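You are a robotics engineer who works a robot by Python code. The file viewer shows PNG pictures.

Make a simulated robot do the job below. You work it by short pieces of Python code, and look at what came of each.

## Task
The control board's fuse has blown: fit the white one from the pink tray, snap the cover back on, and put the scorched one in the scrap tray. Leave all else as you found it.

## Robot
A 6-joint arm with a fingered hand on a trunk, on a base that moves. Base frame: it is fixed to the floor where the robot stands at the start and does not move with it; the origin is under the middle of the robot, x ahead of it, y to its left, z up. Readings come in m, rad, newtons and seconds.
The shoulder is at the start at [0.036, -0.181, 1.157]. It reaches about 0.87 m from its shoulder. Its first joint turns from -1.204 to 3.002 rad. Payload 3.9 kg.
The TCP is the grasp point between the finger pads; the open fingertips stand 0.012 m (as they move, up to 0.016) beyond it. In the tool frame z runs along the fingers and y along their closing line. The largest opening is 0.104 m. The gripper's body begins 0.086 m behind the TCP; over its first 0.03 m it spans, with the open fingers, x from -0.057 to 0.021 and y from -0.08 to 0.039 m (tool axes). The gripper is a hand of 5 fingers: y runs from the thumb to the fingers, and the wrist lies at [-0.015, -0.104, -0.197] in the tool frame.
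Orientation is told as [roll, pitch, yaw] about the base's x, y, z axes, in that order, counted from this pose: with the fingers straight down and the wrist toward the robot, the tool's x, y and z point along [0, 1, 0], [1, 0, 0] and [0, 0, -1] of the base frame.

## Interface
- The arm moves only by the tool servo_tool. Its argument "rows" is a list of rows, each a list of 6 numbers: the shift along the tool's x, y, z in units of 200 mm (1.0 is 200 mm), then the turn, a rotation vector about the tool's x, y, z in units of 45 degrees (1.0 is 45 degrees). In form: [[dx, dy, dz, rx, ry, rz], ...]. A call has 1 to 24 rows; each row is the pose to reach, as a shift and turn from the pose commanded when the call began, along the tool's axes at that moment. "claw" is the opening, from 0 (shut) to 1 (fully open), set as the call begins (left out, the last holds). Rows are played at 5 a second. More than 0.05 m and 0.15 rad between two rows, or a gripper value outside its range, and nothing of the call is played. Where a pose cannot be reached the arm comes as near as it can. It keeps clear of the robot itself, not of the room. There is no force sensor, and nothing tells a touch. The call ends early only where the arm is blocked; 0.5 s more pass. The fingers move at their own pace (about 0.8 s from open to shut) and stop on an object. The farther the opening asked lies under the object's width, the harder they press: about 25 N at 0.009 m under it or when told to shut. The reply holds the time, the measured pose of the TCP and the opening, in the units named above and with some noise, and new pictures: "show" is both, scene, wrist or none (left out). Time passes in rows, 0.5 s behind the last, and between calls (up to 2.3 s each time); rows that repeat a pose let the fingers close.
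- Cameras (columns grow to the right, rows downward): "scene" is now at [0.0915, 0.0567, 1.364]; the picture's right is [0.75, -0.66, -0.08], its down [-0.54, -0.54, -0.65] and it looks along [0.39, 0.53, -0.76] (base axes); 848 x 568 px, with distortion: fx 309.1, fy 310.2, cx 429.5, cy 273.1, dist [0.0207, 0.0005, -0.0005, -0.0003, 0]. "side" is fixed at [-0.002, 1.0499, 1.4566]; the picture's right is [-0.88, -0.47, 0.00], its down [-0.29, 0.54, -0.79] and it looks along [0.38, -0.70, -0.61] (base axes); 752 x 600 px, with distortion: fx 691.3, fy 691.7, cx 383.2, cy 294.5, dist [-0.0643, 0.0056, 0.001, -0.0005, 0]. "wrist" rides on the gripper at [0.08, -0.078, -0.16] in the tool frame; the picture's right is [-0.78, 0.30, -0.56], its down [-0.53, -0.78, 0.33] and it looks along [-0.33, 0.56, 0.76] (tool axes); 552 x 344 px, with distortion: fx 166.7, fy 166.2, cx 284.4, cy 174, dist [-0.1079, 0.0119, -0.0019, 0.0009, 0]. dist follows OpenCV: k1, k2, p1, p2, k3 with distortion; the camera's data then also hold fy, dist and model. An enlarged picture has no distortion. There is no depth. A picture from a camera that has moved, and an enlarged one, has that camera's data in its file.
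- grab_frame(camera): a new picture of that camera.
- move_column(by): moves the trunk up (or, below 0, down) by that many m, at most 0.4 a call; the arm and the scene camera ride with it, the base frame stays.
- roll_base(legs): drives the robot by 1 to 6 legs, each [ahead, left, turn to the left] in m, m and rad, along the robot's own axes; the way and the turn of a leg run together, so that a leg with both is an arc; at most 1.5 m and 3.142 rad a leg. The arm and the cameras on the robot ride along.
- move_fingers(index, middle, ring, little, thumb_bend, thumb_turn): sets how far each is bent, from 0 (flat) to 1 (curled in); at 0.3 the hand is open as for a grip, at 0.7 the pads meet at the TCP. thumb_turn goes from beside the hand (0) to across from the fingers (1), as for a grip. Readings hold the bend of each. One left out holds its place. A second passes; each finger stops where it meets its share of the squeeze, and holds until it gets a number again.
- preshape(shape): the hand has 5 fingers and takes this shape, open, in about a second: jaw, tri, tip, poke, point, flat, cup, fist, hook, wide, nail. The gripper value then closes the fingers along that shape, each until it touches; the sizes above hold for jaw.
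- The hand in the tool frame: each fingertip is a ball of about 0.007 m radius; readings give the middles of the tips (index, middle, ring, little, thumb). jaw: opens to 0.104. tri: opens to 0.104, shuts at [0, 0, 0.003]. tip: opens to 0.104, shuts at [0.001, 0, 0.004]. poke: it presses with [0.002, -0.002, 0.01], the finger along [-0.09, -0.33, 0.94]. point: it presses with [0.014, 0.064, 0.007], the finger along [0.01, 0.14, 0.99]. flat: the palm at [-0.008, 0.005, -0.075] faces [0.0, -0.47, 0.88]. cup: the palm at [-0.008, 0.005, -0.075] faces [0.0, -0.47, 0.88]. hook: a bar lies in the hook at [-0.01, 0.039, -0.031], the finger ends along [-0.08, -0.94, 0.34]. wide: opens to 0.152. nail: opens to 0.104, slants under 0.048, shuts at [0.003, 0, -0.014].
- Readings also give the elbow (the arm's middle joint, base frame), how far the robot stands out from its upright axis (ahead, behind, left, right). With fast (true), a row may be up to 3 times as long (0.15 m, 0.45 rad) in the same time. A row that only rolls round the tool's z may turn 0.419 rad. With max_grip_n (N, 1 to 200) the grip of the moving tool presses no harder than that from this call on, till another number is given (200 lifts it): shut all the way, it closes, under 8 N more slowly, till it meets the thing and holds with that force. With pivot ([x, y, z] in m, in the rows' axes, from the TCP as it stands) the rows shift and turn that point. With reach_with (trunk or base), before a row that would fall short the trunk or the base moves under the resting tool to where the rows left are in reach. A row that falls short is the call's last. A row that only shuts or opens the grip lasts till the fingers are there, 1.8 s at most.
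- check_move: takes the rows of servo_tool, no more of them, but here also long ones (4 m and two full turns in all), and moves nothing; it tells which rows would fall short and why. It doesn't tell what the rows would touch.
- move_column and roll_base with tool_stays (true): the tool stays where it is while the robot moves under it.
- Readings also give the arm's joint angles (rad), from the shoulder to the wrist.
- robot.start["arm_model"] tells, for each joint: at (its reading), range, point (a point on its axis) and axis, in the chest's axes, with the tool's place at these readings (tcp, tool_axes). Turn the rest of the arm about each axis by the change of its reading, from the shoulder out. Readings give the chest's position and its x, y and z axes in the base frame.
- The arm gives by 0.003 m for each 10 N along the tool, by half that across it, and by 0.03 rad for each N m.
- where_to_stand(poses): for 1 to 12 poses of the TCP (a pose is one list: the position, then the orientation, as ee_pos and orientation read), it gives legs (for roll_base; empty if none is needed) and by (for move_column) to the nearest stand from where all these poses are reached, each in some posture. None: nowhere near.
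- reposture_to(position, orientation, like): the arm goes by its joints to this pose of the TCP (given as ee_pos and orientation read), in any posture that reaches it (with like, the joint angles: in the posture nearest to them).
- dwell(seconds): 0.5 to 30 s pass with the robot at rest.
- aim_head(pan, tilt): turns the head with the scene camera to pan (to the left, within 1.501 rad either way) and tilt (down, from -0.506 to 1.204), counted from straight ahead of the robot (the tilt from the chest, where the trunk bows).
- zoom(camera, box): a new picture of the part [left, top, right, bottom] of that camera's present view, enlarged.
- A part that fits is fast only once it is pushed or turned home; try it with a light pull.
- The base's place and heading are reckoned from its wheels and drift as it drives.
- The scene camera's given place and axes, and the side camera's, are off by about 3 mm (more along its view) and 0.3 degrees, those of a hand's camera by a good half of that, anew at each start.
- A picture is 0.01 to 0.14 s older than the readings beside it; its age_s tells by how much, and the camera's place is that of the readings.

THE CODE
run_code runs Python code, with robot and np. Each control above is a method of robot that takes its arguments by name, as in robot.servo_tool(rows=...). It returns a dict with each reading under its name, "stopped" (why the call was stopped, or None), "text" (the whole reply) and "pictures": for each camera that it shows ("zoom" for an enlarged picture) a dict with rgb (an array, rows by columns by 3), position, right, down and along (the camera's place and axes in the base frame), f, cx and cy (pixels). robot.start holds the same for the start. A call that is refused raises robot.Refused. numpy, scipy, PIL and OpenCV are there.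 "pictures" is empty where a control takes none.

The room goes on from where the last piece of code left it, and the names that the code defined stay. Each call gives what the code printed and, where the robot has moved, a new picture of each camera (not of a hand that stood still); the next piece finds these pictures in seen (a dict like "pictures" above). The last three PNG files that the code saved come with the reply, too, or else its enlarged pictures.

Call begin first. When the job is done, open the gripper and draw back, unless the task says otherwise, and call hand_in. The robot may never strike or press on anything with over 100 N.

Request:
begin()

```text
The code runs in /workdir/runs/start0.
time_s: 0.0
ee_pos: [0.3877, -0.1947, 0.9374]
orientation: [0.003, 0.003, 0.0]
finger_gap: 0.1034
shape: jaw
bend: [0.3, 0.3, 0.3, 0.3, 0.3, 0.97]
fingertips: [[0.0064, 0.058, 0.0027], [-0.0108, 0.0592, 0.0041], [-0.0282, 0.059, -0.0005], [-0.0431, 0.0566, -0.019], [0.0005, -0.0594, 0.002]]
joint angles: [0.461, 0.688, 0.0, 2.412, -2.429, 1.948, -2.611]
elbow: [0.1541, -0.3916, 0.929]
trunk travel left (down, up): [-0.264, 0.193]
robot x, y, heading: [0.0003, -0.0026, -0.0]
stands out: [0.465, 0.284, 0.284, 0.471]
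chest position: [-0.0036, -0.0032, 1.1601]
chest axes: [[0.9951, 0.0003, -0.0993], [0.0, 1.0, 0.0028], [0.0993, -0.0028, 0.995]]
head pan, tilt: [0.85, 0.799]
at 0 s; pictures: scene, wrist, side
```

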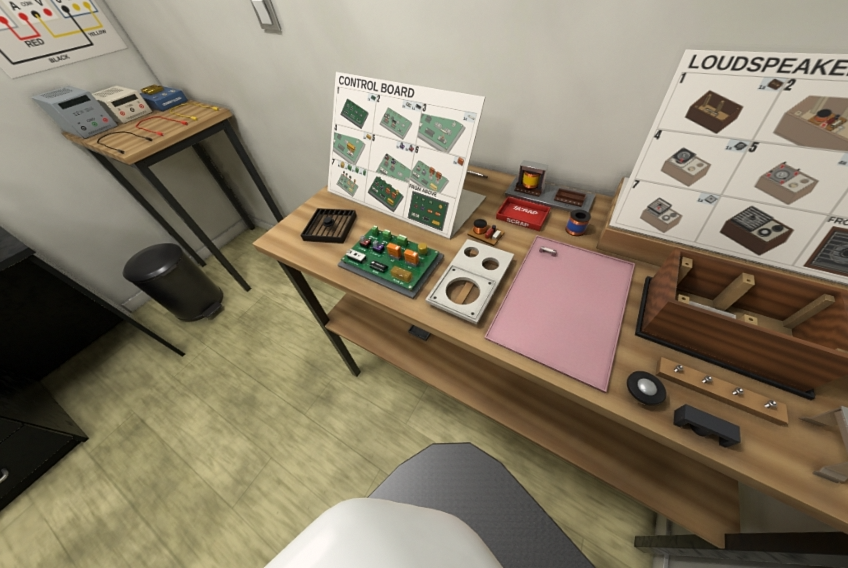

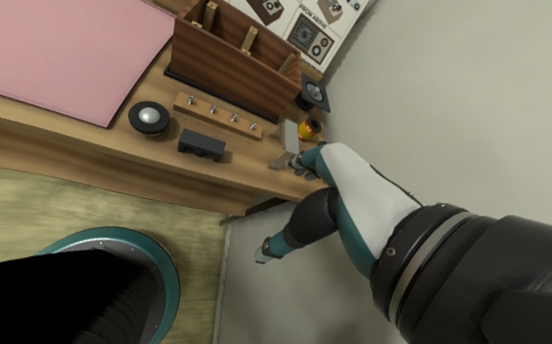

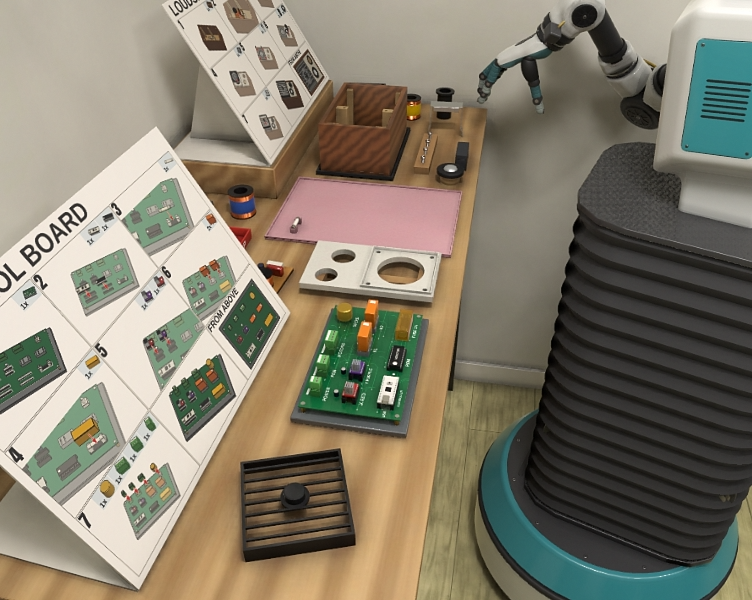

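```python
print(robot.start.keys())
print(robot.start['arm_model'])
from PIL import Image
def sv(p,name):
    Image.fromarray(np.asarray(p['rgb']).astype(np.uint8)).save(name)
a=robot.zoom(camera='side',box=[280,280,460,440]); sv(a['pictures']['zoom'],'z1.png')
b=robot.zoom(camera='scene',box=[330,210,450,310]); sv(b['pictures']['zoom'],'z2.png')
c=robot.zoom(camera='scene',box=[320,60,500,240]); sv(c['pictures']['zoom'],'z3.png')
print({k:v for k,v in a['pictures']['zoom'].items() if k!='rgb'}, a['pictures']['zoom']['rgb'].shape)
print({k:v for k,v in robot.start['pictures']['scene'].items() if k!='rgb'})
```

```text
dict_keys(['stopped', 'text', 'time_s', 'ee_pos', 'orientation', 'finger_gap', 'shape', 'bend', 'fingertips', 'joint angles', 'elbow', 'trunk travel left (down, up)', 'robot x, y, heading', 'stands out', 'chest position', 'chest axes', 'head pan, tilt', 'pictures', 'arm_model'])
{'at': [0.46164, 0.68714, 0.0, 2.41117, -2.42897, 1.94726, -2.61031], 'range': [[-1.15192, 2.96706], [-0.40143, 2.56563], [0.0, 0.0], [0.03491, 2.51327], [-2.86234, 2.86234], [-2.00713, 2.00713], [-3.00197, 3.00197]], 'point': [[0.0387, -0.1083, 0.0013], [0.0387, -0.178, 0.0015], [0.0729, -0.2412, -0.067], [0.1795, -0.3886, -0.2136], [0.2393, -0.3552, -0.1387], [0.2865, -0.2042, 0.0072], [0.3237, -0.2044, -0.0332]], 'axis': [[-0.0003, -1.0, 0.0028], [-0.8949, -0.001, -0.4462], [0.0, 0.0, 0.0], [-0.2833, -0.7714, 0.5698], [0.3402, 0.4747, 0.8117], [-0.372, 0.8608, -0.3474], [0.6781, -0.0036, -0.7349]], 'slides': [False, False, False, False, False, False, False], 'tcp': [0.41, -0.1901, -0.1788], 'tool_axes': [[0.0005, 1.0, -0.0044], [0.9951, 0.0, 0.0993], [0.0993, -0.0045, -0.995]]}
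{'position': array([-0.002 ,  1.0499,  1.4566]), 'right': array([-0.88 , -0.475,  0.   ]), 'down': array([-0.29  ,  0.5373, -0.792 ]), 'along': array([ 0.3762, -0.6969, -0.6106]), 'f': 2580.3, 'cx': 425.4, 'cy': 54.3, 'age_s': 0.057} (599, 752, 3)
{'position': array([0.0915, 0.0567, 1.364 ]), 'right': array([ 0.747 , -0.6604, -0.0765]), 'down': array([-0.5402, -0.536 , -0.6488]), 'along': array([ 0.3875,  0.5259, -0.7571]), 'f': 309.1, 'cx': 429.5, 'cy': 273.1, 'fy': 310.2, 'dist': array([ 0.0207,  0.0005, -0.0005, -0.0003,  0.    ]), 'model': 'radial', 'age_s': 0.025}
at 0 s; pictures: z1.png, z2.png, z3.png
```

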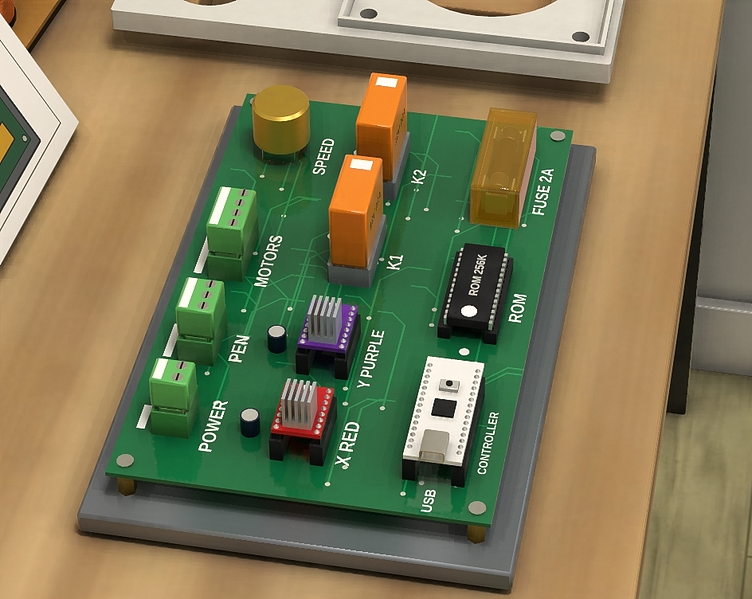

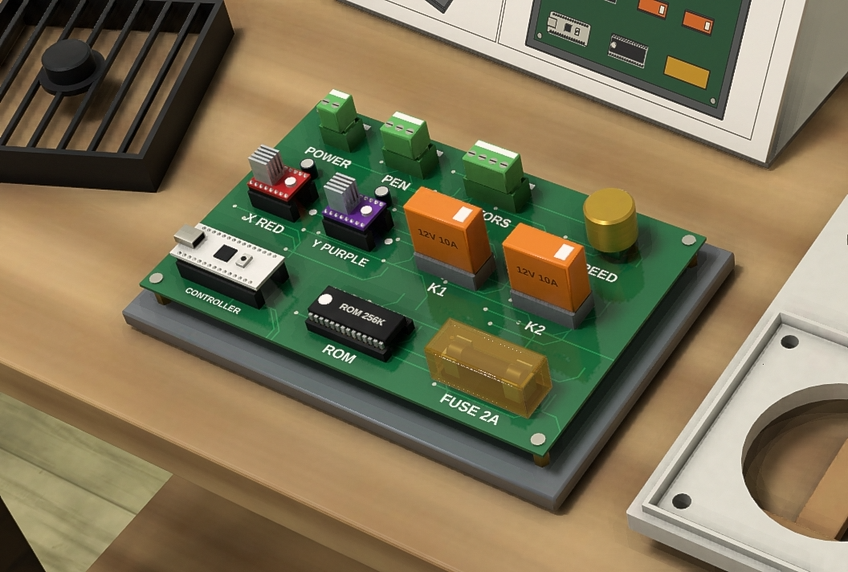

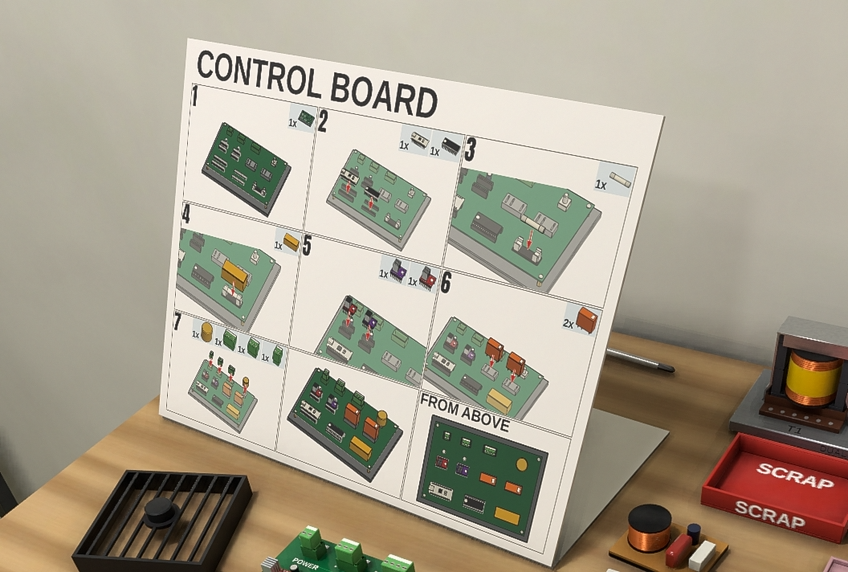

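```python
a=robot.zoom(camera='scene',box=[415,110,475,155]); sv(a['pictures']['zoom'],'z1.png')
b=robot.zoom(camera='scene',box=[490,190,590,270]); sv(b['pictures']['zoom'],'z2.png')
c=robot.zoom(camera='side',box=[20,360,140,480]); sv(c['pictures']['zoom'],'z3.png')
```

```text
at 0 s; pictures: z1.png, z2.png, z3.png
```

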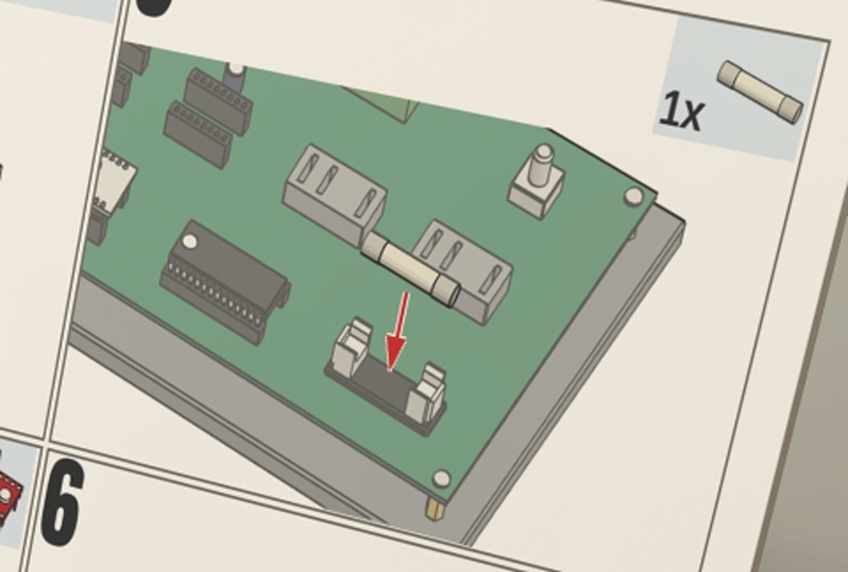

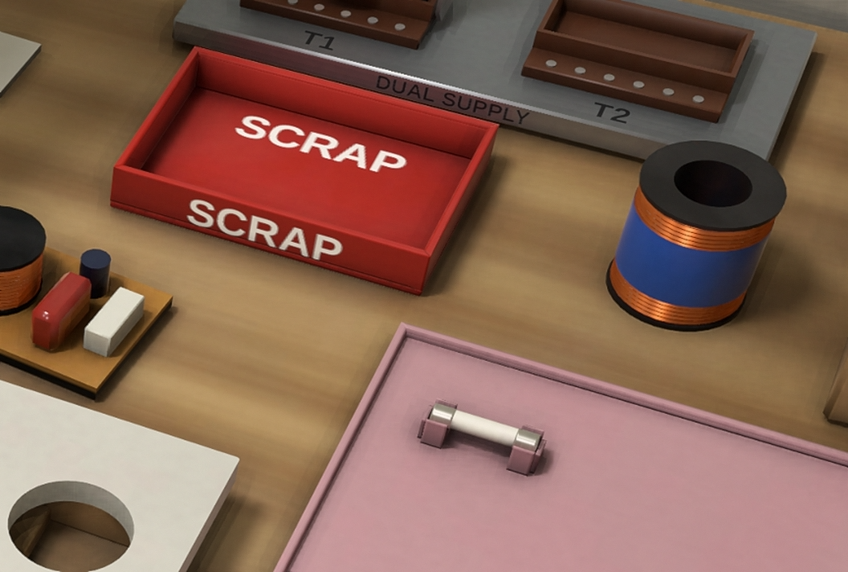

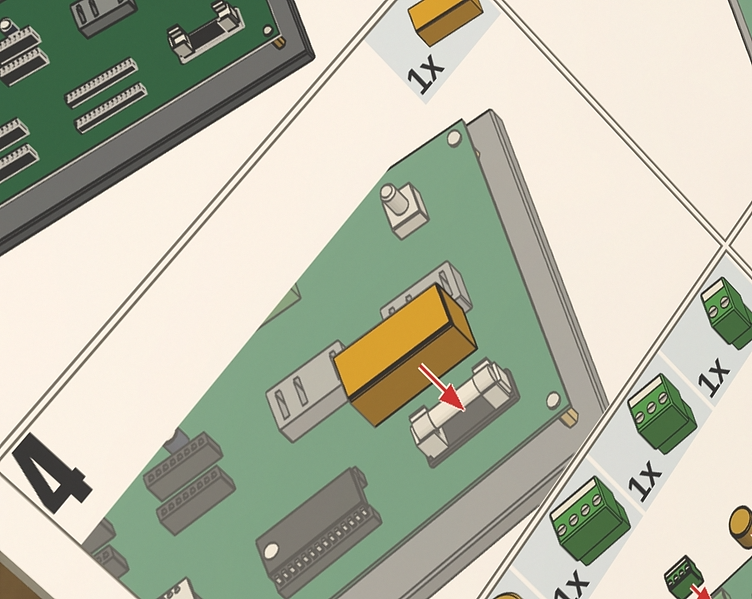

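```python
zs1=robot.zoom(camera='side',box=[375,297,435,352])['pictures']['zoom']; sv(zs1,'z1.png')
zs2=robot.zoom(camera='side',box=[266,200,326,250])['pictures']['zoom']; sv(zs2,'z2.png')
zc1=robot.zoom(camera='scene',box=[375,255,425,295])['pictures']['zoom']; sv(zc1,'z3.png')
for z in (zs1,zs2,zc1): print({k:v for k,v in z.items() if k!='rgb'})
```

```text
{'position': array([-0.002 ,  1.0499,  1.4566]), 'right': array([-0.88 , -0.475,  0.   ]), 'down': array([-0.29  ,  0.5373, -0.792 ]), 'along': array([ 0.3762, -0.6969, -0.6106]), 'f': 7522.5, 'cx': 138.6, 'cy': -26.9, 'age_s': 0.057}
{'position': array([-0.002 ,  1.0499,  1.4566]), 'right': array([-0.88 , -0.475,  0.   ]), 'down': array([-0.29  ,  0.5373, -0.792 ]), 'along': array([ 0.3762, -0.6969, -0.6106]), 'f': 8245.6, 'cx': 1418.4, 'cy': 1130.3, 'age_s': 0.057}
{'position': array([0.0915, 0.0567, 1.364 ]), 'right': array([ 0.747 , -0.6604, -0.0765]), 'down': array([-0.5402, -0.536 , -0.6488]), 'along': array([ 0.3875,  0.5259, -0.7571]), 'f': 4433.0, 'cx': 846.9, 'cy': 258.7, 'age_s': 0.025}
at 0 s; pictures: z1.png, z2.png, z3.png
```

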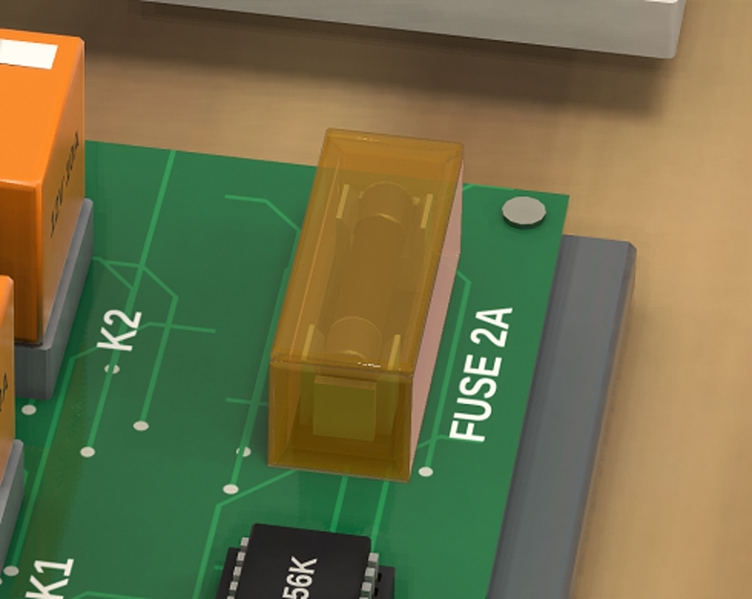

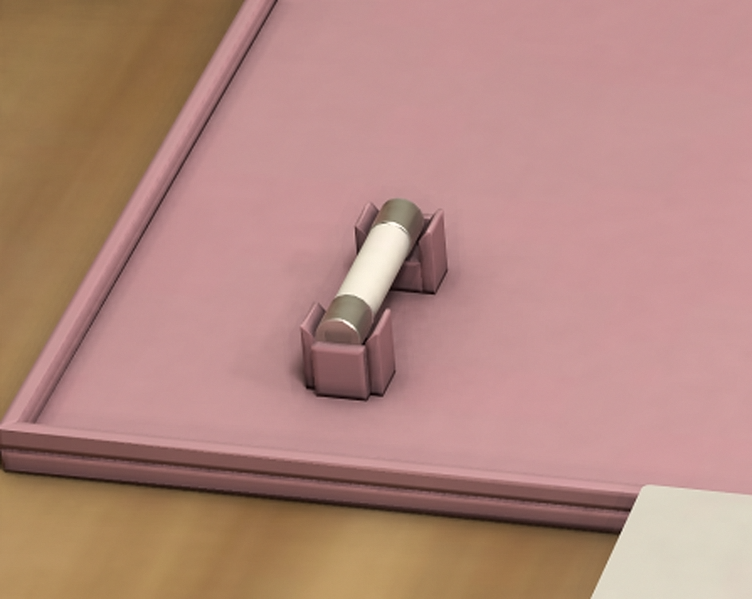

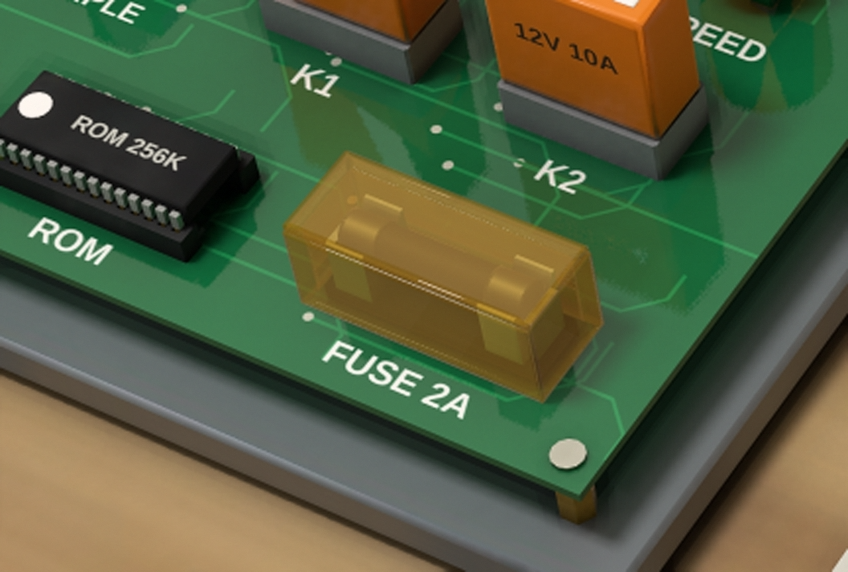

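```python
import cv2
from scipy.spatial.transform import Rotation as Rot
np.set_printoptions(precision=4,suppress=True,linewidth=160)
def ray(p,uv):
    u,v=uv
    if 'dist' in p and p.get('dist') is not None:
        K=np.array([[p['f'],0,p['cx']],[0,p.get('fy',p['f']),p['cy']],[0,0,1]])
        n=cv2.undistortPointsIter(np.array([[[u,v]]],float),K,np.array(p['dist'],float),None,None,(cv2.TERM_CRITERIA_COUNT|cv2.TERM_CRITERIA_EPS,100,1e-9))[0,0]
    else:
        n=[(u-p['cx'])/p['f'],(v-p['cy'])/p['f']]
    d=np.array(p['right'])*n[0]+np.array(p['down'])*n[1]+np.array(p['along'])
    return np.array(p['position'],float),d/np.linalg.norm(d)
def tri(*obs):
    A=np.zeros((3,3));b=np.zeros(3);rs=[]
    for p,uv in obs:
        o,d=ray(p,uv);M=np.eye(3)-np.outer(d,d);A+=M;b+=M@o;rs.append((o,M))
    X=np.linalg.solve(A,b)
    return X,np.array([np.linalg.norm(M@(X-o)) for o,M in rs])
def onz(p,uv,z):
    o,d=ray(p,uv);return o+d*(z-o[2])/d[2]
def proj(p,X):
    X=np.array(X,float)-np.array(p['position'])
    c=np.array([X@p['right'],X@p['down'],X@p['along']])
    if 'dist' in p and p.get('dist') is not None:
        K=np.array([[p['f'],0,p['cx']],[0,p.get('fy',p['f']),p['cy']],[0,0,1]])
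        return cv2.projectPoints(c[None],np.zeros(3),np.zeros(3),K,np.array(p['dist'],float))[0][0,0]
    return np.array([p['cx']+p['f']*c[0]/c[2],p['cy']+p['f']*c[1]/c[2]])
pairs={'+x-y':((328,129),(587,246)),'-x-y':((463,144),(529,326)),'-x+y':((412,374),(284,230)),'+x+y':((272,358),(347,152)),
'bot -x+y':((409,480),(302,302)),'screw':((523,211),(567,453)),'pcb corner':((569,195),(582,492)),'dot':((425,471),(308,317))}
for k,(a_,b_) in pairs.items(): print(k,*tri((zs1,a_),(zc1,b_)))
zc2=robot.zoom(camera='scene',box=[528,235,568,265])['pictures']['zoom']; sv(zc2,'z1.png')
```

```text
+x-y [0.3124 0.4169 0.8871] [0.0015 0.0015]
-x-y [0.2971 0.4113 0.8868] [0.0014 0.0014]
-x+y [0.2835 0.4515 0.8862] [0.0015 0.0015]
+x+y [0.2991 0.4569 0.8864] [0.0014 0.0014]
bot -x+y [0.2834 0.4516 0.87  ] [0.0016 0.0016]
screw [0.2933 0.4012 0.8705] [0.0015 0.0015]
pcb corner [0.2904 0.3947 0.8696] [0.0012 0.0012]
dot [0.2826 0.449  0.8696] [0.0017 0.0017]
at 0 s; pictures: z1.png
```

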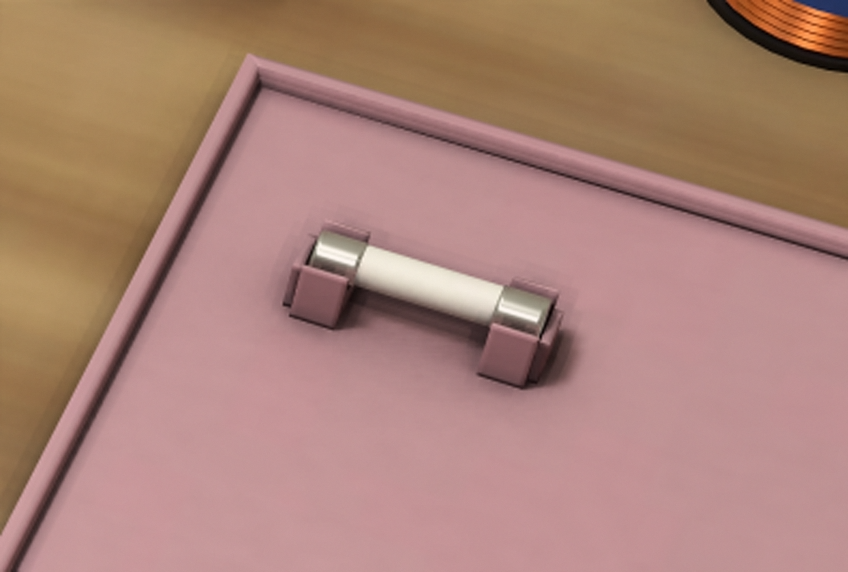

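```python
print('fuse +y cap',*tri((zs2,(346,316)),(zc2,(337,250))))
print('fuse -y cap',*tri((zs2,(399,218)),(zc2,(524,309))))
print('tray corner',*tri((zs2,(0,428)),(zc2,(250,55))))
print('cradle foot',*tri((zs2,(383,396)),(zc2,(290,316))))
print('cradle foot',*tri((zs2,(435,293)),(zc2,(478,374))))
S=robot.start['pictures']['scene'];D=robot.start['pictures']['side']
for n,uv in dict(tl=(253,244),tr=(848,545),tm=(500,368),scrap1=(508,197),scrap2=(550,207),scrap3=(541,225),scrap4=(497,213),pink1=(537,237),pink2=(635,264),pink3=(608,391),pink4=(485,337)).items():
    print(n,onz(S,uv,0.85),onz(S,uv,0.865))
print('base plate',*tri((robot.zoom(camera='side',box=[280,280,460,440])['pictures']['zoom'],(511,592)),(robot.zoom(camera='scene',box=[330,210,450,310])['pictures']['zoom'],(124,325))))
```

```text
fuse +y cap [0.5758 0.2828 0.8622] [0.0014 0.0014]
fuse -y cap [0.5841 0.2579 0.8619] [0.0014 0.0014]
tray corner [0.6077 0.3191 0.8551] [0.0013 0.0013]
cradle foot [0.5699 0.2842 0.8521] [0.0013 0.0013]
cradle foot [0.5783 0.259  0.8522] [0.0013 0.0013]
tl [0.1028 0.804  0.85  ] [0.1025 0.7822 0.865 ]
tr [ 0.4222 -0.2279  0.85  ] [ 0.4126 -0.2196  0.865 ]
tm [0.299  0.1688 0.85  ] [0.2929 0.1655 0.865 ]
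scrap1 [0.6813 0.4642 0.85  ] [0.6641 0.4523 0.865 ]
scrap2 [0.7187 0.3601 0.85  ] [0.7004 0.3512 0.865 ]
scrap3 [0.647  0.3355 0.85  ] [0.6308 0.3274 0.865 ]
scrap4 [0.6106 0.4417 0.85  ] [0.5955 0.4304 0.865 ]
pink1 [0.6062 0.3172 0.85  ] [0.5911 0.3096 0.865 ]
pink2 [0.675  0.1258 0.85  ] [0.658  0.1238 0.865 ]
pink3 [0.3922 0.0301 0.85  ] [0.3834 0.0309 0.865 ]
pink4 [0.3247 0.2256 0.85  ] [0.3179 0.2207 0.865 ]
base plate [0.22   0.58   0.8494] [0.0022 0.0022]
at 0 s; pictures: 012_zoom.png, 013_zoom.png
```

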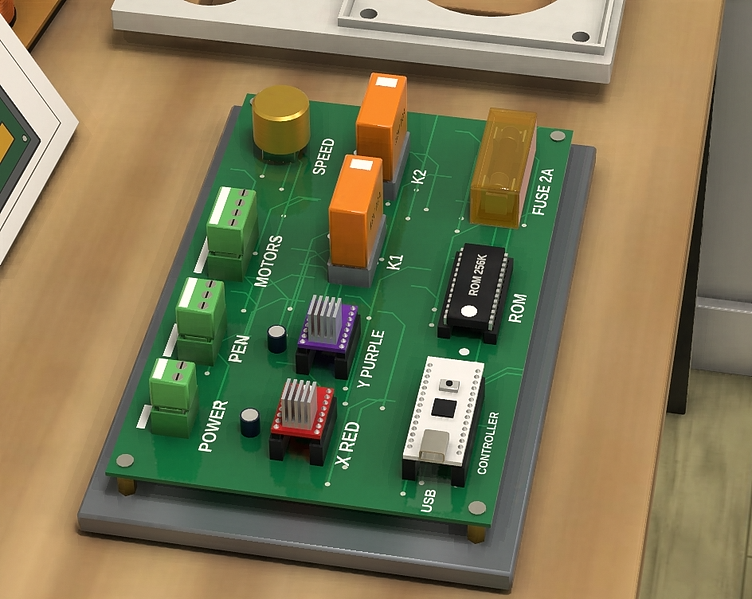

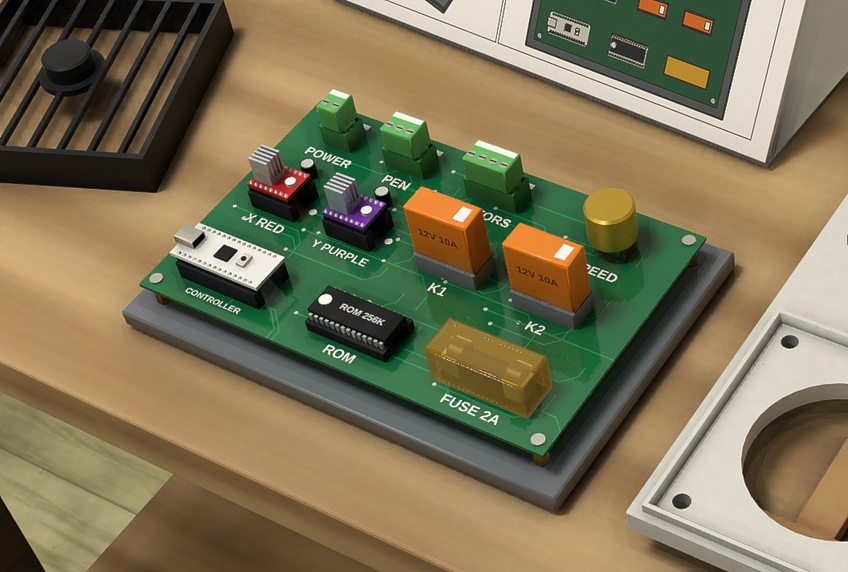

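```python
from scipy.optimize import least_squares
AM=robot.start['arm_model']
R0=np.array([[0,1,0],[1,0,0],[0,0,-1]],float).T
def rpy2R(o): return Rot.from_euler('xyz',o).as_matrix()@R0
def R2rpy(R): return Rot.from_matrix(R@R0.T).as_euler('xyz')
def fk_chest(q,pts=False):
    T=np.eye(4);P=[]
    for i in range(7):
        ax=np.array(AM['axis'][i]);pt=np.array(AM['point'][i])
        P.append(T[:3,:3]@pt+T[:3,3])
        if np.linalg.norm(ax)<0.5: continue
        Rr=Rot.from_rotvec(ax/np.linalg.norm(ax)*(q[i]-AM['at'][i])).as_matrix()
        Ti=np.eye(4);Ti[:3,:3]=Rr;Ti[:3,3]=pt-Rr@pt;T=T@Ti
    p=T[:3,:3]@np.array(AM['tcp'])+T[:3,3];R=T[:3,:3]@np.array(AM['tool_axes']).T
    return (p,R,P) if pts else (p,R)
st=robot.start
Cp=np.array(st['chest position']);Cr=np.array(st['chest axes']).T
p,R=fk_chest(st['joint angles']);print(Cp+Cr@p,R2rpy(Cr@R))
rng=np.array(AM['range']);idx=[0,1,3,4,5,6]
def ik(p,R,Cp,Cr,q0):
    pc=Cr.T@(p-Cp);Rc=Cr.T@R
    def f(x):
        q=np.zeros(7);q[idx]=x;a,b=fk_chest(q)
        return np.r_[a-pc,0.2*Rot.from_matrix(b@Rc.T).as_rotvec()]
    r=least_squares(f,np.clip(np.array(q0)[idx],rng[idx,0]+1e-3,rng[idx,1]-1e-3),bounds=(rng[idx,0],rng[idx,1]))
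    q=np.zeros(7);q[idx]=r.x;return q,np.linalg.norm(r.fun)
YAW=np.radians(18.6)
ex=np.array([np.cos(YAW),np.sin(YAW),0]);ey=np.array([-np.sin(YAW),np.cos(YAW),0]);ez=np.array([0,0,1.])
COV=np.array([0.298,0.4342,0.88]);SP=np.array([0.58,0.270,0.861]);SC=np.array([0.648,0.39,0.88])
print(robot.where_to_stand(poses=[list(COV)+[0,0,YAW],list(SP)+[0,0,YAW],list(SC)+[0,0,YAW],list(COV+ez*0.1)+[0,0,YAW]])['text'])
for lat in (-0.15,-0.05,0.05,0.15):
  for dth in (0,0.3,0.6):
    b=COV-ex*0.43+ey*lat;b[2]=0;th=YAW+dth
    Rz=Rot.from_euler('z',th).as_matrix()
    print('lat',lat,'dth',dth,b)
    for n,X in (('cov',COV),('sp',SP),('sc',SC)):
        q,e=ik(X,rpy2R([0,0,YAW]),b+Rz@Cp,Rz@Cr,st['joint angles']);print('   ',n,q,round(e,4))
```

```text
[ 0.3863 -0.193   0.9408] [-0.0034  0.0006  0.0005]
legs: [[-0.075, 0.15, 0.0], [0.0, 0.0, 1.047]]
by: 0.1
lat -0.15 dth 0 [-0.0617  0.1549  0.    ]
    cov [ 0.3822 -0.3191  0.      1.931  -2.8623  1.7335 -3.002 ] 0.1431
    sp [ 0.7541  0.1113  0.      1.4486 -2.8623  1.4447 -3.002 ] 0.0502
    sc [ 1.2215 -0.0449  0.      0.5662 -2.8623  1.056  -3.002 ] 0.077
lat -0.15 dth 0.3 [-0.0617  0.1549  0.    ]
    cov [ 0.3704 -0.0197  0.      2.1458 -2.8623  1.8014 -2.8072] 0.1059
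    sp [ 0.6392  0.4509  0.      1.6442 -2.8623  1.5581 -2.8644] 0.0019
    sc [ 0.976   0.2768  0.      1.075  -2.8623  1.3    -3.002 ] 0.039
lat -0.15 dth 0.6 [-0.0617  0.1549  0.    ]
    cov [ 0.3849  0.3194  0.      2.2884 -2.8623  1.9957 -2.4155] 0.0674
    sp [ 0.2768  1.1108  0.      1.762  -2.4384  1.3601 -2.376 ] 0.0
    sc [ 0.7957  0.6287  0.      1.3234 -2.8623  1.4649 -2.7576] 0.0003
lat -0.05 dth 0 [-0.0936  0.2497  0.    ]
    cov [ 0.3226 -0.1314  0.      2.172  -2.8623  1.8016 -3.002 ] 0.0964
    sp [ 0.7344  0.2637  0.      1.4862 -2.8623  1.4431 -3.002 ] 0.0349
    sc [ 1.0606  0.0916  0.      0.904  -2.8623  1.1884 -3.002 ] 0.0659
lat -0.05 dth 0.3 [-0.0936  0.2497  0.    ]
    cov [ 0.3309  0.1983  0.      2.3257 -2.8623  1.9168 -2.7036] 0.0595
    sp [ 0.5538  0.7427  0.      1.5885 -2.5819  1.4199 -2.8596] 0.0
    sc [ 0.9203  0.4172  0.      1.1634 -2.8623  1.3493 -3.002 ] 0.0129
lat -0.05 dth 0.6 [-0.0936  0.2497  0.    ]
    cov [ 0.2434  0.5608  0.      2.4692 -2.8623  2.0071 -2.284 ] 0.0223
    sp [-0.2002  1.6602  0.      1.6231 -2.0303  0.8623 -2.2131] 0.0176
    sc [ 0.6448  0.8953  0.      1.3298 -2.5788  1.3563 -2.7659] 0.0
lat 0.05 dth 0 [-0.1255  0.3444  0.    ]
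    cov [ 0.3229  0.0738  0.      2.2809 -2.8623  1.8471 -3.002 ] 0.0467
    sp [ 0.714   0.451   0.      1.4505 -2.7641  1.3694 -3.002 ] 0.0433
    sc [ 1.0101  0.2231  0.      1.0004 -2.8623  1.2063 -3.002 ] 0.0623
lat 0.05 dth 0.3 [-0.1255  0.3444  0.    ]
    cov [ 0.2837  0.4324  0.      2.4336 -2.8623  1.9712 -2.5994] 0.0102
    sp [ 0.4458  0.9997  0.      1.4429 -2.2969  1.2123 -2.9482] 0.0
    sc [ 0.859   0.5913  0.      1.1798 -2.7651  1.3155 -3.002 ] 0.0185
lat 0.05 dth 0.6 [-0.1255  0.3444  0.    ]
    cov [ 0.072   1.2003  0.      2.5133 -2.4673  1.7549 -1.7948] 0.0018
    sp [-0.1929  1.5942  0.      1.266  -1.7322  0.8834 -2.7261] 0.0564
    sc [ 0.4506  1.1541  0.      1.2368 -2.2622  1.1546 -2.8315] 0.0
lat 0.15 dth 0 [-0.1574  0.4392  0.    ]
    cov [ 0.3426  0.3003  0.      2.3075 -2.8522  1.8768 -2.9318] 0.0
    sp [ 0.6816  0.6349  0.      1.3726 -2.6414  1.2396 -3.002 ] 0.0618
    sc [ 0.9927  0.3482  0.      1.0029 -2.8623  1.1663 -3.002 ] 0.0719
lat 0.15 dth 0.3 [-0.1574  0.4392  0.    ]
    cov [ 0.1103  1.1541  0.      2.4004 -2.4147  1.5495 -2.1387] 0.0
    sp [ 0.2623  1.2248  0.      1.3118 -2.0535  0.9678 -3.002 ] 0.0168
    sc [ 0.7703  0.7829  0.      1.155  -2.6058  1.2055 -3.002 ] 0.0368
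lat 0.15 dth 0.6 [-0.1574  0.4392  0.    ]
    cov [-0.3839  2.089   0.      2.5133 -2.3728  1.2625 -1.0668] 0.0413
    sp [-0.234   1.569   0.      0.9685 -1.5622  0.8754 -3.002 ] 0.0747
    sc [ 0.1676  1.3826  0.      1.0618 -1.8567  0.8935 -3.002 ] 0.0024
at 0 s; pictures: scene, wrist, side
```

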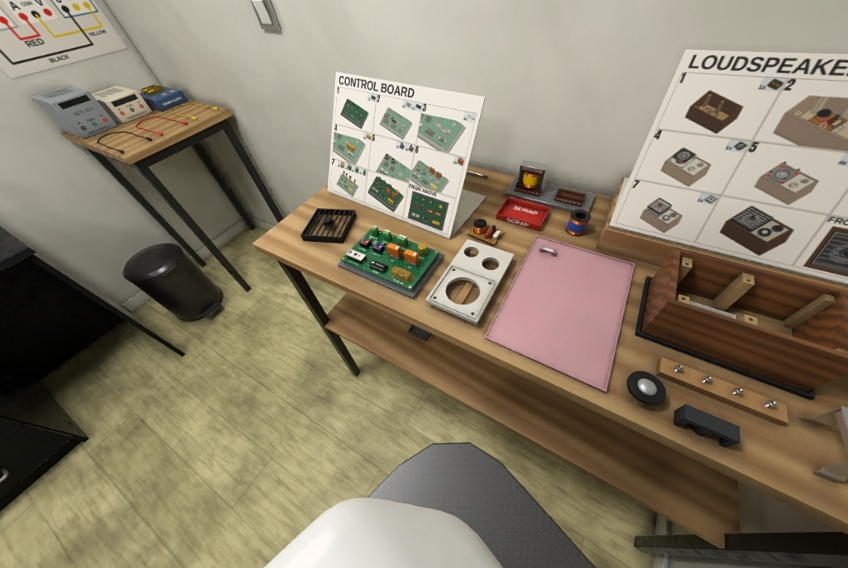

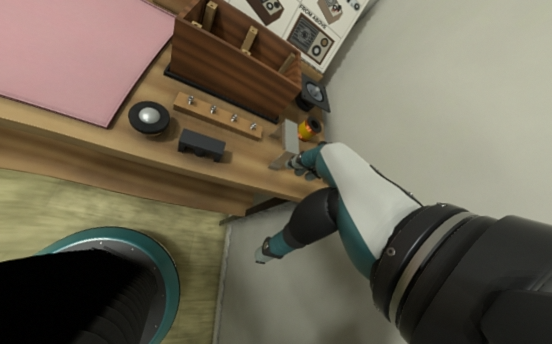

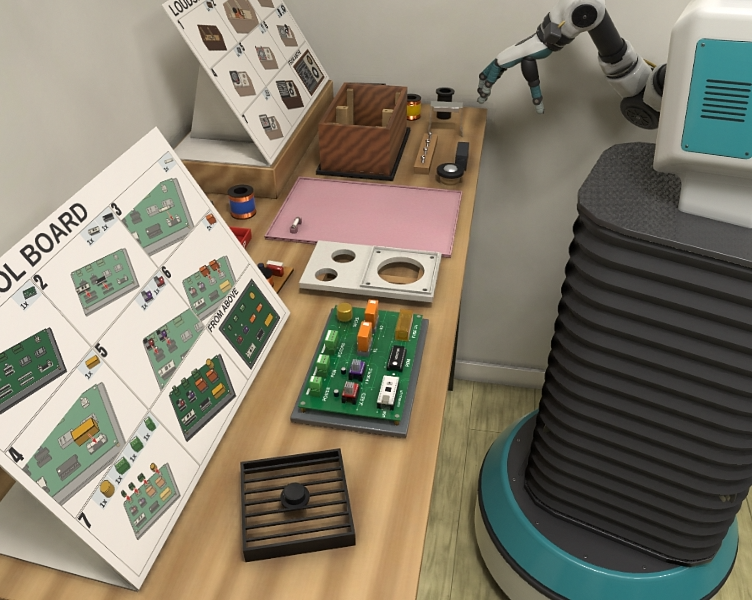

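```python
import time
def margin(q): return np.min(np.minimum(q[idx]-rng[idx,0],rng[idx,1]-q[idx]))
qA=np.array(st['joint angles']);qB=qA.copy();qB[4]+=np.pi;qB[5]*=-1;qB[6]+=np.pi
res=[];t0=time.time()
for br,q0 in (('A',qA),('B',qB)):
 for dz in (0,0.1,0.18):
  for lat in (-0.3,-0.15,0,0.15):
   for dth in (0,0.3,0.6,0.9):
    b=COV-ex*0.44+ey*lat;b[2]=0;th=YAW+dth
    Rz=Rot.from_euler('z',th).as_matrix()
    ms=[];qs=[]
    for n,X in (('cov',COV),('sp',SP),('covup',COV+0.07*ez),('sc',SC)):
        q,e=ik(X,rpy2R([0,0,YAW]),b+Rz@Cp+ez*dz,Rz@Cr,q0);ms.append(margin(q) if e<1e-3 else -e);qs.append(q)
        if e>1e-3: break
    if len(ms)==4: res.append((min(ms[:3]),br,dz,lat,dth,np.round(ms,2),qs))
print(time.time()-t0)
res.sort(key=lambda r:-r[0])
for r in res[:25]: print(r[1:6],np.round(r[6][0],2),np.round(r[6][1],2))
```

```text
7.45259428024292
('B', 0.18, 0.15, 0.3, array([0.39, 1.07, 0.21, 0.29])) [-0.18  0.08  0.    2.12 -0.14 -1.23  0.35] [ 0.4   0.69  0.    1.1   0.65 -0.86  0.01]
('B', 0.18, 0, 0.6, array([0.22, 0.98, 0.17, 0.97])) [-0.17 -0.18  0.    2.09 -0.49 -1.24  0.52] [-0.14  0.89  0.    1.53  0.43 -0.8   0.81]
('B', 0.18, -0.15, 0.9, array([0.18, 0.68, 0.13, 0.97])) [-0.03 -0.23  0.    1.93 -0.7  -1.34  0.82] [-0.47  1.04  0.    1.7   0.23 -0.86  1.47]
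('B', 0.1, 0.15, 0.3, array([0.19, 0.99, 0.05, 0.82])) [-0.09  0.1   0.    2.33 -0.11 -1.53  0.32] [ 0.34  0.82  0.    1.35  0.7  -1.02  0.16]
('B', 0.18, 0.15, 0, array([ 0.08,  0.64,  0.01, -0.04])) [ 0.03 -0.32  0.    1.95 -0.26 -1.22 -0.12] [ 0.86  0.3   0.    0.68  0.4  -0.84 -0.31]
at 0 s; pictures: none, as the robot has not moved
```

```python
res=[];t0=time.time()
for br,q0 in (('A',qA),('B',qB)):
 for dist in (0.44,0.48,0.52):
  for dz in (0,0.1,0.18):
   for lat in (-0.3,-0.2,-0.1,0,0.1,0.2):
    for dth in (0.3,0.5,0.7,0.9,1.1):
     b=COV-ex*dist+ey*lat;b[2]=0;th=YAW+dth
     Rz=Rot.from_euler('z',th).as_matrix()
     ms=[];qs=[]
     for n,X in (('cov',COV),('sp',SP),('covup',COV+0.06*ez),('sc',SC)):
        q,e=ik(X,rpy2R([0,0,YAW]),b+Rz@Cp+ez*dz,Rz@Cr,q0);ms.append(margin(q) if e<1e-3 else -e);qs.append(q)
        if e>1e-3: break
     if len(ms)==4: res.append((min(ms[:3]),br,dist,dz,lat,dth,np.round(ms,2),qs))
print(time.time()-t0)
res.sort(key=lambda r:-r[0])
for br in 'AB':
  for r in [r for r in res if r[1]==br][:14]: print(r[1:7],np.round(r[7][0],2),np.round(r[7][1],2))
```

```text
35.753711462020874
('A', 0.52, 0.1, 0, 0.7, array([ 0.07,  0.2 ,  0.23, -0.01])) [ 0.01  0.89  0.    2.15 -2.79  1.55 -2.06] [-0.09  1.29  0.    1.09 -1.94  0.66 -2.8 ]
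('A', 0.44, 0.1, 0.1, 0.5, array([ 0.12,  0.06,  0.09, -0.01])) [-0.21  1.07  0.    2.35 -2.74  1.41 -1.95] [-0.22  1.35  0.    1.2  -1.79  0.56 -2.94]
('A', 0.52, 0.18, 0, 0.9, array([ 0.03,  0.04,  0.22, -0.02])) [-0.35  1.11  0.    2.05 -2.83  1.27 -1.63] [-0.53  1.28  0.    0.9  -1.47  0.28 -2.97]
('A', 0.48, 0, 0.1, 0.5, array([ 0.19,  0.  ,  0.18, -0.03])) [ 0.06  1.32  0.    2.33 -2.38  1.49 -1.93] [-0.05  1.46  0.    1.17 -1.7   0.75 -3.  ]
('B', 0.52, 0.18, -0.3, 1.1, array([0.42, 1.  , 0.41, 0.16])) [ 0.34  0.02  0.    1.49 -0.55 -1.43  1.09] [-0.03  0.85  0.    1.39  0.25 -1.01  1.21]
('B', 0.52, 0.18, -0.1, 0.9, array([0.55, 0.88, 0.41, 0.66])) [-0.02  0.15  0.    1.91 -0.37 -1.41  0.93] [-0.27  1.04  0.    1.38  0.46 -0.7   1.14]
('B', 0.52, 0.18, 0, 0.7, array([ 0.54,  1.17,  0.38, -0.  ])) [-0.07  0.18  0.    1.98 -0.27 -1.33  0.77] [ 0.06  0.91  0.    1.21  0.59 -0.74  0.6 ]
('B', 0.48, 0.18, -0.1, 0.9, array([0.43, 0.62, 0.37, 1.04])) [-0.08  0.03  0.    1.99 -0.48 -1.4   0.89] [-0.53  1.16  0.    1.54  0.33 -0.66  1.49]
('B', 0.52, 0.18, 0.1, 0.5, array([ 0.53,  0.8 ,  0.37, -0.03])) [-0.08  0.26  0.    1.99 -0.11 -1.26  0.63] [ 0.5   0.76  0.    0.84  0.68 -0.77  0.02]
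('B', 0.52, 0.18, 0.1, 0.3, array([ 0.37,  0.38,  0.36, -0.05])) [ 0.11 -0.03  0.    1.86 -0.22 -1.25  0.29] [ 0.94  0.5   0.    0.41  0.49 -0.7  -0.25]
('B', 0.52, 0.18, -0.2, 1.1, array([0.52, 0.6 , 0.33, 0.76])) [ 0.07  0.19  0.    1.81 -0.39 -1.49  1.11] [-0.55  1.18  0.    1.46  0.38 -0.69  1.62]
('B', 0.52, 0.18, -0.2, 0.9, array([0.33, 1.04, 0.32, 0.37])) [ 0.23 -0.07  0.    1.65 -0.57 -1.37  0.89] [ 0.07  0.78  0.    1.36  0.27 -0.96  0.96]
('B', 0.48, 0.18, -0.3, 1.1, array([0.33, 0.94, 0.31, 0.83])) [ 0.29 -0.08  0.    1.56 -0.65 -1.45  1.08] [-0.17  0.87  0.    1.56  0.21 -1.06  1.35]
('B', 0.52, 0.1, 0.1, 0.3, array([ 0.36,  0.88,  0.3 , -0.03])) [ 0.2  -0.04  0.    2.04 -0.22 -1.51  0.23] [ 0.78  0.57  0.    0.91  0.46 -1.02 -0.04]
('B', 0.48, 0.18, 0.1, 0.3, array([ 0.31,  0.91,  0.3 , -0.02])) [-0.   -0.09  0.    1.97 -0.26 -1.25  0.27] [ 0.59  0.55  0.    0.95  0.49 -0.87 -0.02]
('B', 0.48, 0.18, 0, 0.7, array([0.45, 0.96, 0.29, 0.86])) [-0.16  0.07  0.    2.06 -0.36 -1.32  0.74] [-0.2   1.    0.    1.41  0.52 -0.69  0.87]
('B', 0.52, 0.18, 0, 0.5, array([ 0.3 ,  1.01,  0.28, -0.02])) [ 0.1  -0.1   0.    1.85 -0.4  -1.26  0.48] [ 0.47  0.61  0.    1.04  0.4  -0.87  0.27]
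('B', 0.52, 0.18, -0.1, 0.7, array([ 0.28,  1.09,  0.26, -0.  ])) [ 0.14 -0.12  0.    1.77 -0.52 -1.3   0.68] [ 0.23  0.7   0.    1.26  0.32 -0.92  0.65]
at 0 s; pictures: none, as the robot has not moved
```

```python
def show(r,keys=('stopped','ee_pos','orientation','finger_gap','joint angles')):
    print({k:r.get(k) for k in keys})
r=robot.move_column(by=0.18);print(r['text'])
r=robot.aim_head(pan=1.5,tilt=0.95);print(r['text'])
```

```text
time_s: 2.8
ee_pos: [0.3879, -0.195, 1.1177]
orientation: [0.001, -0.004, 0.001]
finger_gap: 0.1034
shape: jaw
bend: [0.3, 0.3, 0.3, 0.3, 0.3, 0.97]
fingertips: [[0.0064, 0.058, 0.0027], [-0.0108, 0.0592, 0.0041], [-0.0282, 0.059, -0.0005], [-0.0431, 0.0566, -0.019], [0.0005, -0.0594, 0.002]]
joint angles: [0.377, 0.609, 0.0, 2.337, -2.513, 1.932, -2.705]
elbow: [0.1387, -0.3702, 1.1015]
trunk travel left (down, up): [-0.444, 0.013]
robot x, y, heading: [0.0003, -0.0026, -0.0]
stands out: [0.464, 0.284, 0.284, 0.449]
chest position: [-0.0292, -0.0049, 1.3403]
chest axes: [[1.0, 0.0, -0.0012], [0.0, 1.0, 0.0028], [0.0012, -0.0028, 1.0]]
head pan, tilt: [0.85, 0.799]
time_s: 4.2
ee_pos: [0.3873, -0.1964, 1.1192]
orientation: [0.004, 0.004, -0.001]
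finger_gap: 0.1034
shape: jaw
bend: [0.3, 0.3, 0.3, 0.3, 0.3, 0.97]
fingertips: [[0.0064, 0.058, 0.0027], [-0.0108, 0.0592, 0.0041], [-0.0282, 0.059, -0.0005], [-0.0431, 0.0566, -0.019], [0.0005, -0.0594, 0.002]]
joint angles: [0.386, 0.611, 0.0, 2.332, -2.503, 1.941, -2.704]
elbow: [0.14, -0.372, 1.1004]
trunk travel left (down, up): [-0.444, 0.013]
robot x, y, heading: [0.0003, -0.0026, -0.0]
stands out: [0.464, 0.284, 0.284, 0.45]
chest position: [-0.029, -0.0048, 1.3401]
chest axes: [[1.0, 0.0, -0.0013], [0.0, 1.0, 0.0028], [0.0013, -0.0028, 1.0]]
head pan, tilt: [1.497, 0.949]
at 4 s; pictures: scene, wrist, side
```

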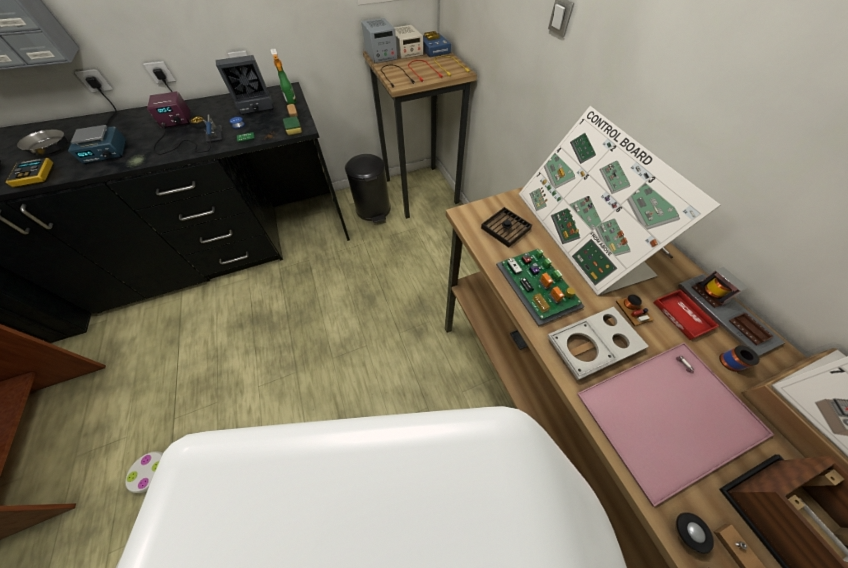

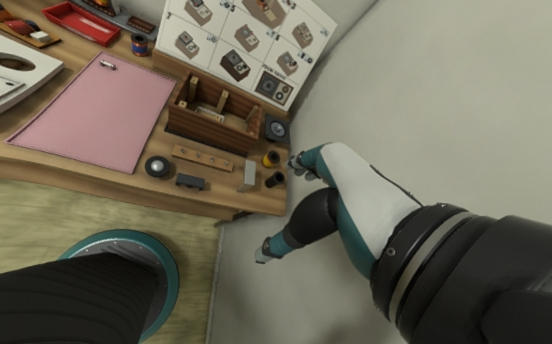

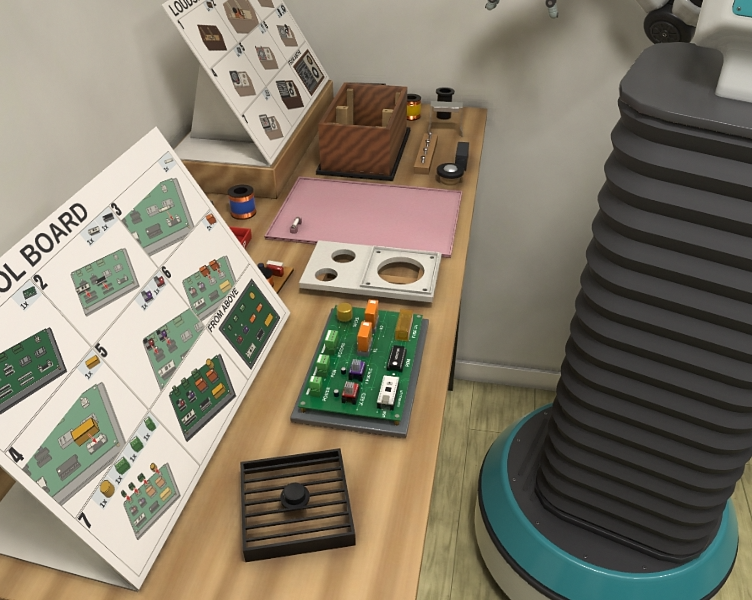

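```python
S2=seen['scene']
print('round thing',onz(S2,(145,472),0.0),'shelf',onz(S2,(104,366),0),onz(S2,(75,505),0))
Cp=np.array(r['chest position'])-np.array([0.0003,-0.0026,0]);Cr=np.array(r['chest axes']).T
PARK=COV+ex*0.02-ey*0.26;PARK[2]=0.86
res=[]
for dist in (0.42,0.45,0.48):
   for lat in (-0.2,-0.1,0,0.1,0.2):
    for dth in (0.3,0.5,0.7,0.9,1.1):
     b=COV-ex*dist+ey*lat;b[2]=0;th=YAW+dth
     Rz=Rot.from_euler('z',th).as_matrix()
     ms=[];qs=[]
     for n,X in (('cov',COV),('sp',SP),('covup',COV+0.07*ez),('park',PARK),('sc',SC)):
        q,e=ik(X,rpy2R([0,0,YAW]),b+Rz@Cp,Rz@Cr,qB);ms.append(margin(q) if e<1e-3 else -e);qs.append(q)
        if e>1e-3: break
     if len(ms)==5: res.append((min(ms),dist,lat,dth,np.round(ms,2),qs))
res.sort(key=lambda r:-r[0])
for x in res[:12]: print(x[1:5],np.round(x[5][0],2),np.round(x[5][1],2),np.round(x[5][3],2))
```

```text
round thing [-1.1716  0.2537  0.    ] shelf [-1.5759  0.7289  0.    ] [-1.3853  0.1675  0.    ]
(0.48, -0.2, 0.9, array([0.24, 0.99, 0.21, 0.46, 0.64])) [ 0.13 -0.16  0.    1.63 -0.66 -1.34  0.9 ] [-0.05  0.73  0.    1.44  0.2  -1.02  1.01] [-0.61  0.65  0.    2.05 -0.12 -1.18  1.39]
(0.42, 0.1, 0.3, array([0.23, 0.99, 0.18, 0.48, 0.44])) [-0.19 -0.17  0.    2.05 -0.32 -1.21  0.22] [ 0.3   0.58  0.    1.18  0.48 -0.9   0.12] [-0.67  1.03  0.    1.86  0.25 -0.6   1.02]
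(0.48, -0.1, 0.7, array([0.2 , 1.06, 0.16, 0.49, 0.5 ])) [ 0.02 -0.2   0.    1.77 -0.6  -1.27  0.68] [ 0.08  0.67  0.    1.35  0.27 -0.95  0.71] [-0.66  0.81  0.    2.01 -0.02 -0.98  1.34]
(0.42, -0.2, 1.1, array([0.27, 0.14, 0.25, 0.12, 0.96])) [-0.08 -0.13  0.    1.86 -0.69 -1.45  1.04] [-1.02  1.38  0.    1.75  0.12 -0.78  2.21] [-1.03  0.74  0.    2.2  -0.31 -1.18  1.87]
(0.45, -0.2, 0.9, array([0.16, 0.94, 0.12, 0.4 , 0.92])) [ 0.07 -0.24  0.    1.68 -0.74 -1.33  0.89] [-0.16  0.74  0.    1.57  0.17 -1.05  1.1 ] [-0.65  0.56  0.    2.11 -0.2  -1.2   1.36]
(0.45, 0, 0.5, array([0.16, 1.04, 0.1 , 0.43, 0.6 ])) [-0.11 -0.24  0.    1.93 -0.51 -1.22  0.43] [ 0.15  0.63  0.    1.32  0.36 -0.92  0.45] [-0.73  0.95  0.    1.96  0.05 -0.78  1.28]
(0.45, -0.2, 1.1, array([0.37, 0.35, 0.34, 0.08, 1.01])) [-0.04 -0.03  0.    1.82 -0.6  -1.47  1.06] [-0.8   1.23  0.    1.66  0.23 -0.79  1.88] [-1.07  0.94  0.    2.15 -0.22 -1.14  2.05]
(0.45, -0.1, 0.7, array([0.12, 1.02, 0.06, 0.41, 0.85])) [-0.04 -0.28  0.    1.83 -0.67 -1.25  0.65] [-0.04  0.7   0.    1.49  0.25 -0.97  0.81] [-0.74  0.78  0.    2.07 -0.09 -1.    1.38]
(0.42, -0.2, 0.9, array([0.07, 0.83, 0.01, 0.35, 0.93])) [ 0.02 -0.33  0.    1.72 -0.82 -1.3   0.88] [-0.25  0.75  0.    1.68  0.13 -1.08  1.18] [-0.69  0.45  0.    2.16 -0.28 -1.2   1.31]
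(0.42, 0, 0.5, array([0.08, 1.05, 0.  , 0.3 , 0.81])) [-0.19 -0.33  0.    1.99 -0.56 -1.18  0.39] [ 0.02  0.67  0.    1.46  0.35 -0.93  0.55] [-0.86  1.    0.    2.01 -0.08 -0.76  1.45]
(0.48, 0, 0.5, array([ 0.23,  1.  ,  0.2 ,  0.56, -0.01])) [-0.03 -0.17  0.    1.86 -0.46 -1.24  0.46] [ 0.3   0.6   0.    1.15  0.37 -0.89  0.34] [-0.59  0.9   0.    1.9   0.15 -0.8   1.12]
(0.42, 0.2, 0.3, array([ 0.4 ,  0.86,  0.2 ,  0.22, -0.01])) [-0.34  0.3   0.    2.12 -0.   -1.17  0.49] [ 0.4   0.73  0.    0.9   0.77 -0.81 -0.18] [-0.93  1.34  0.    1.44 -0.49 -0.06  2.07]
at 4 s; pictures: none, as the robot has not moved
```

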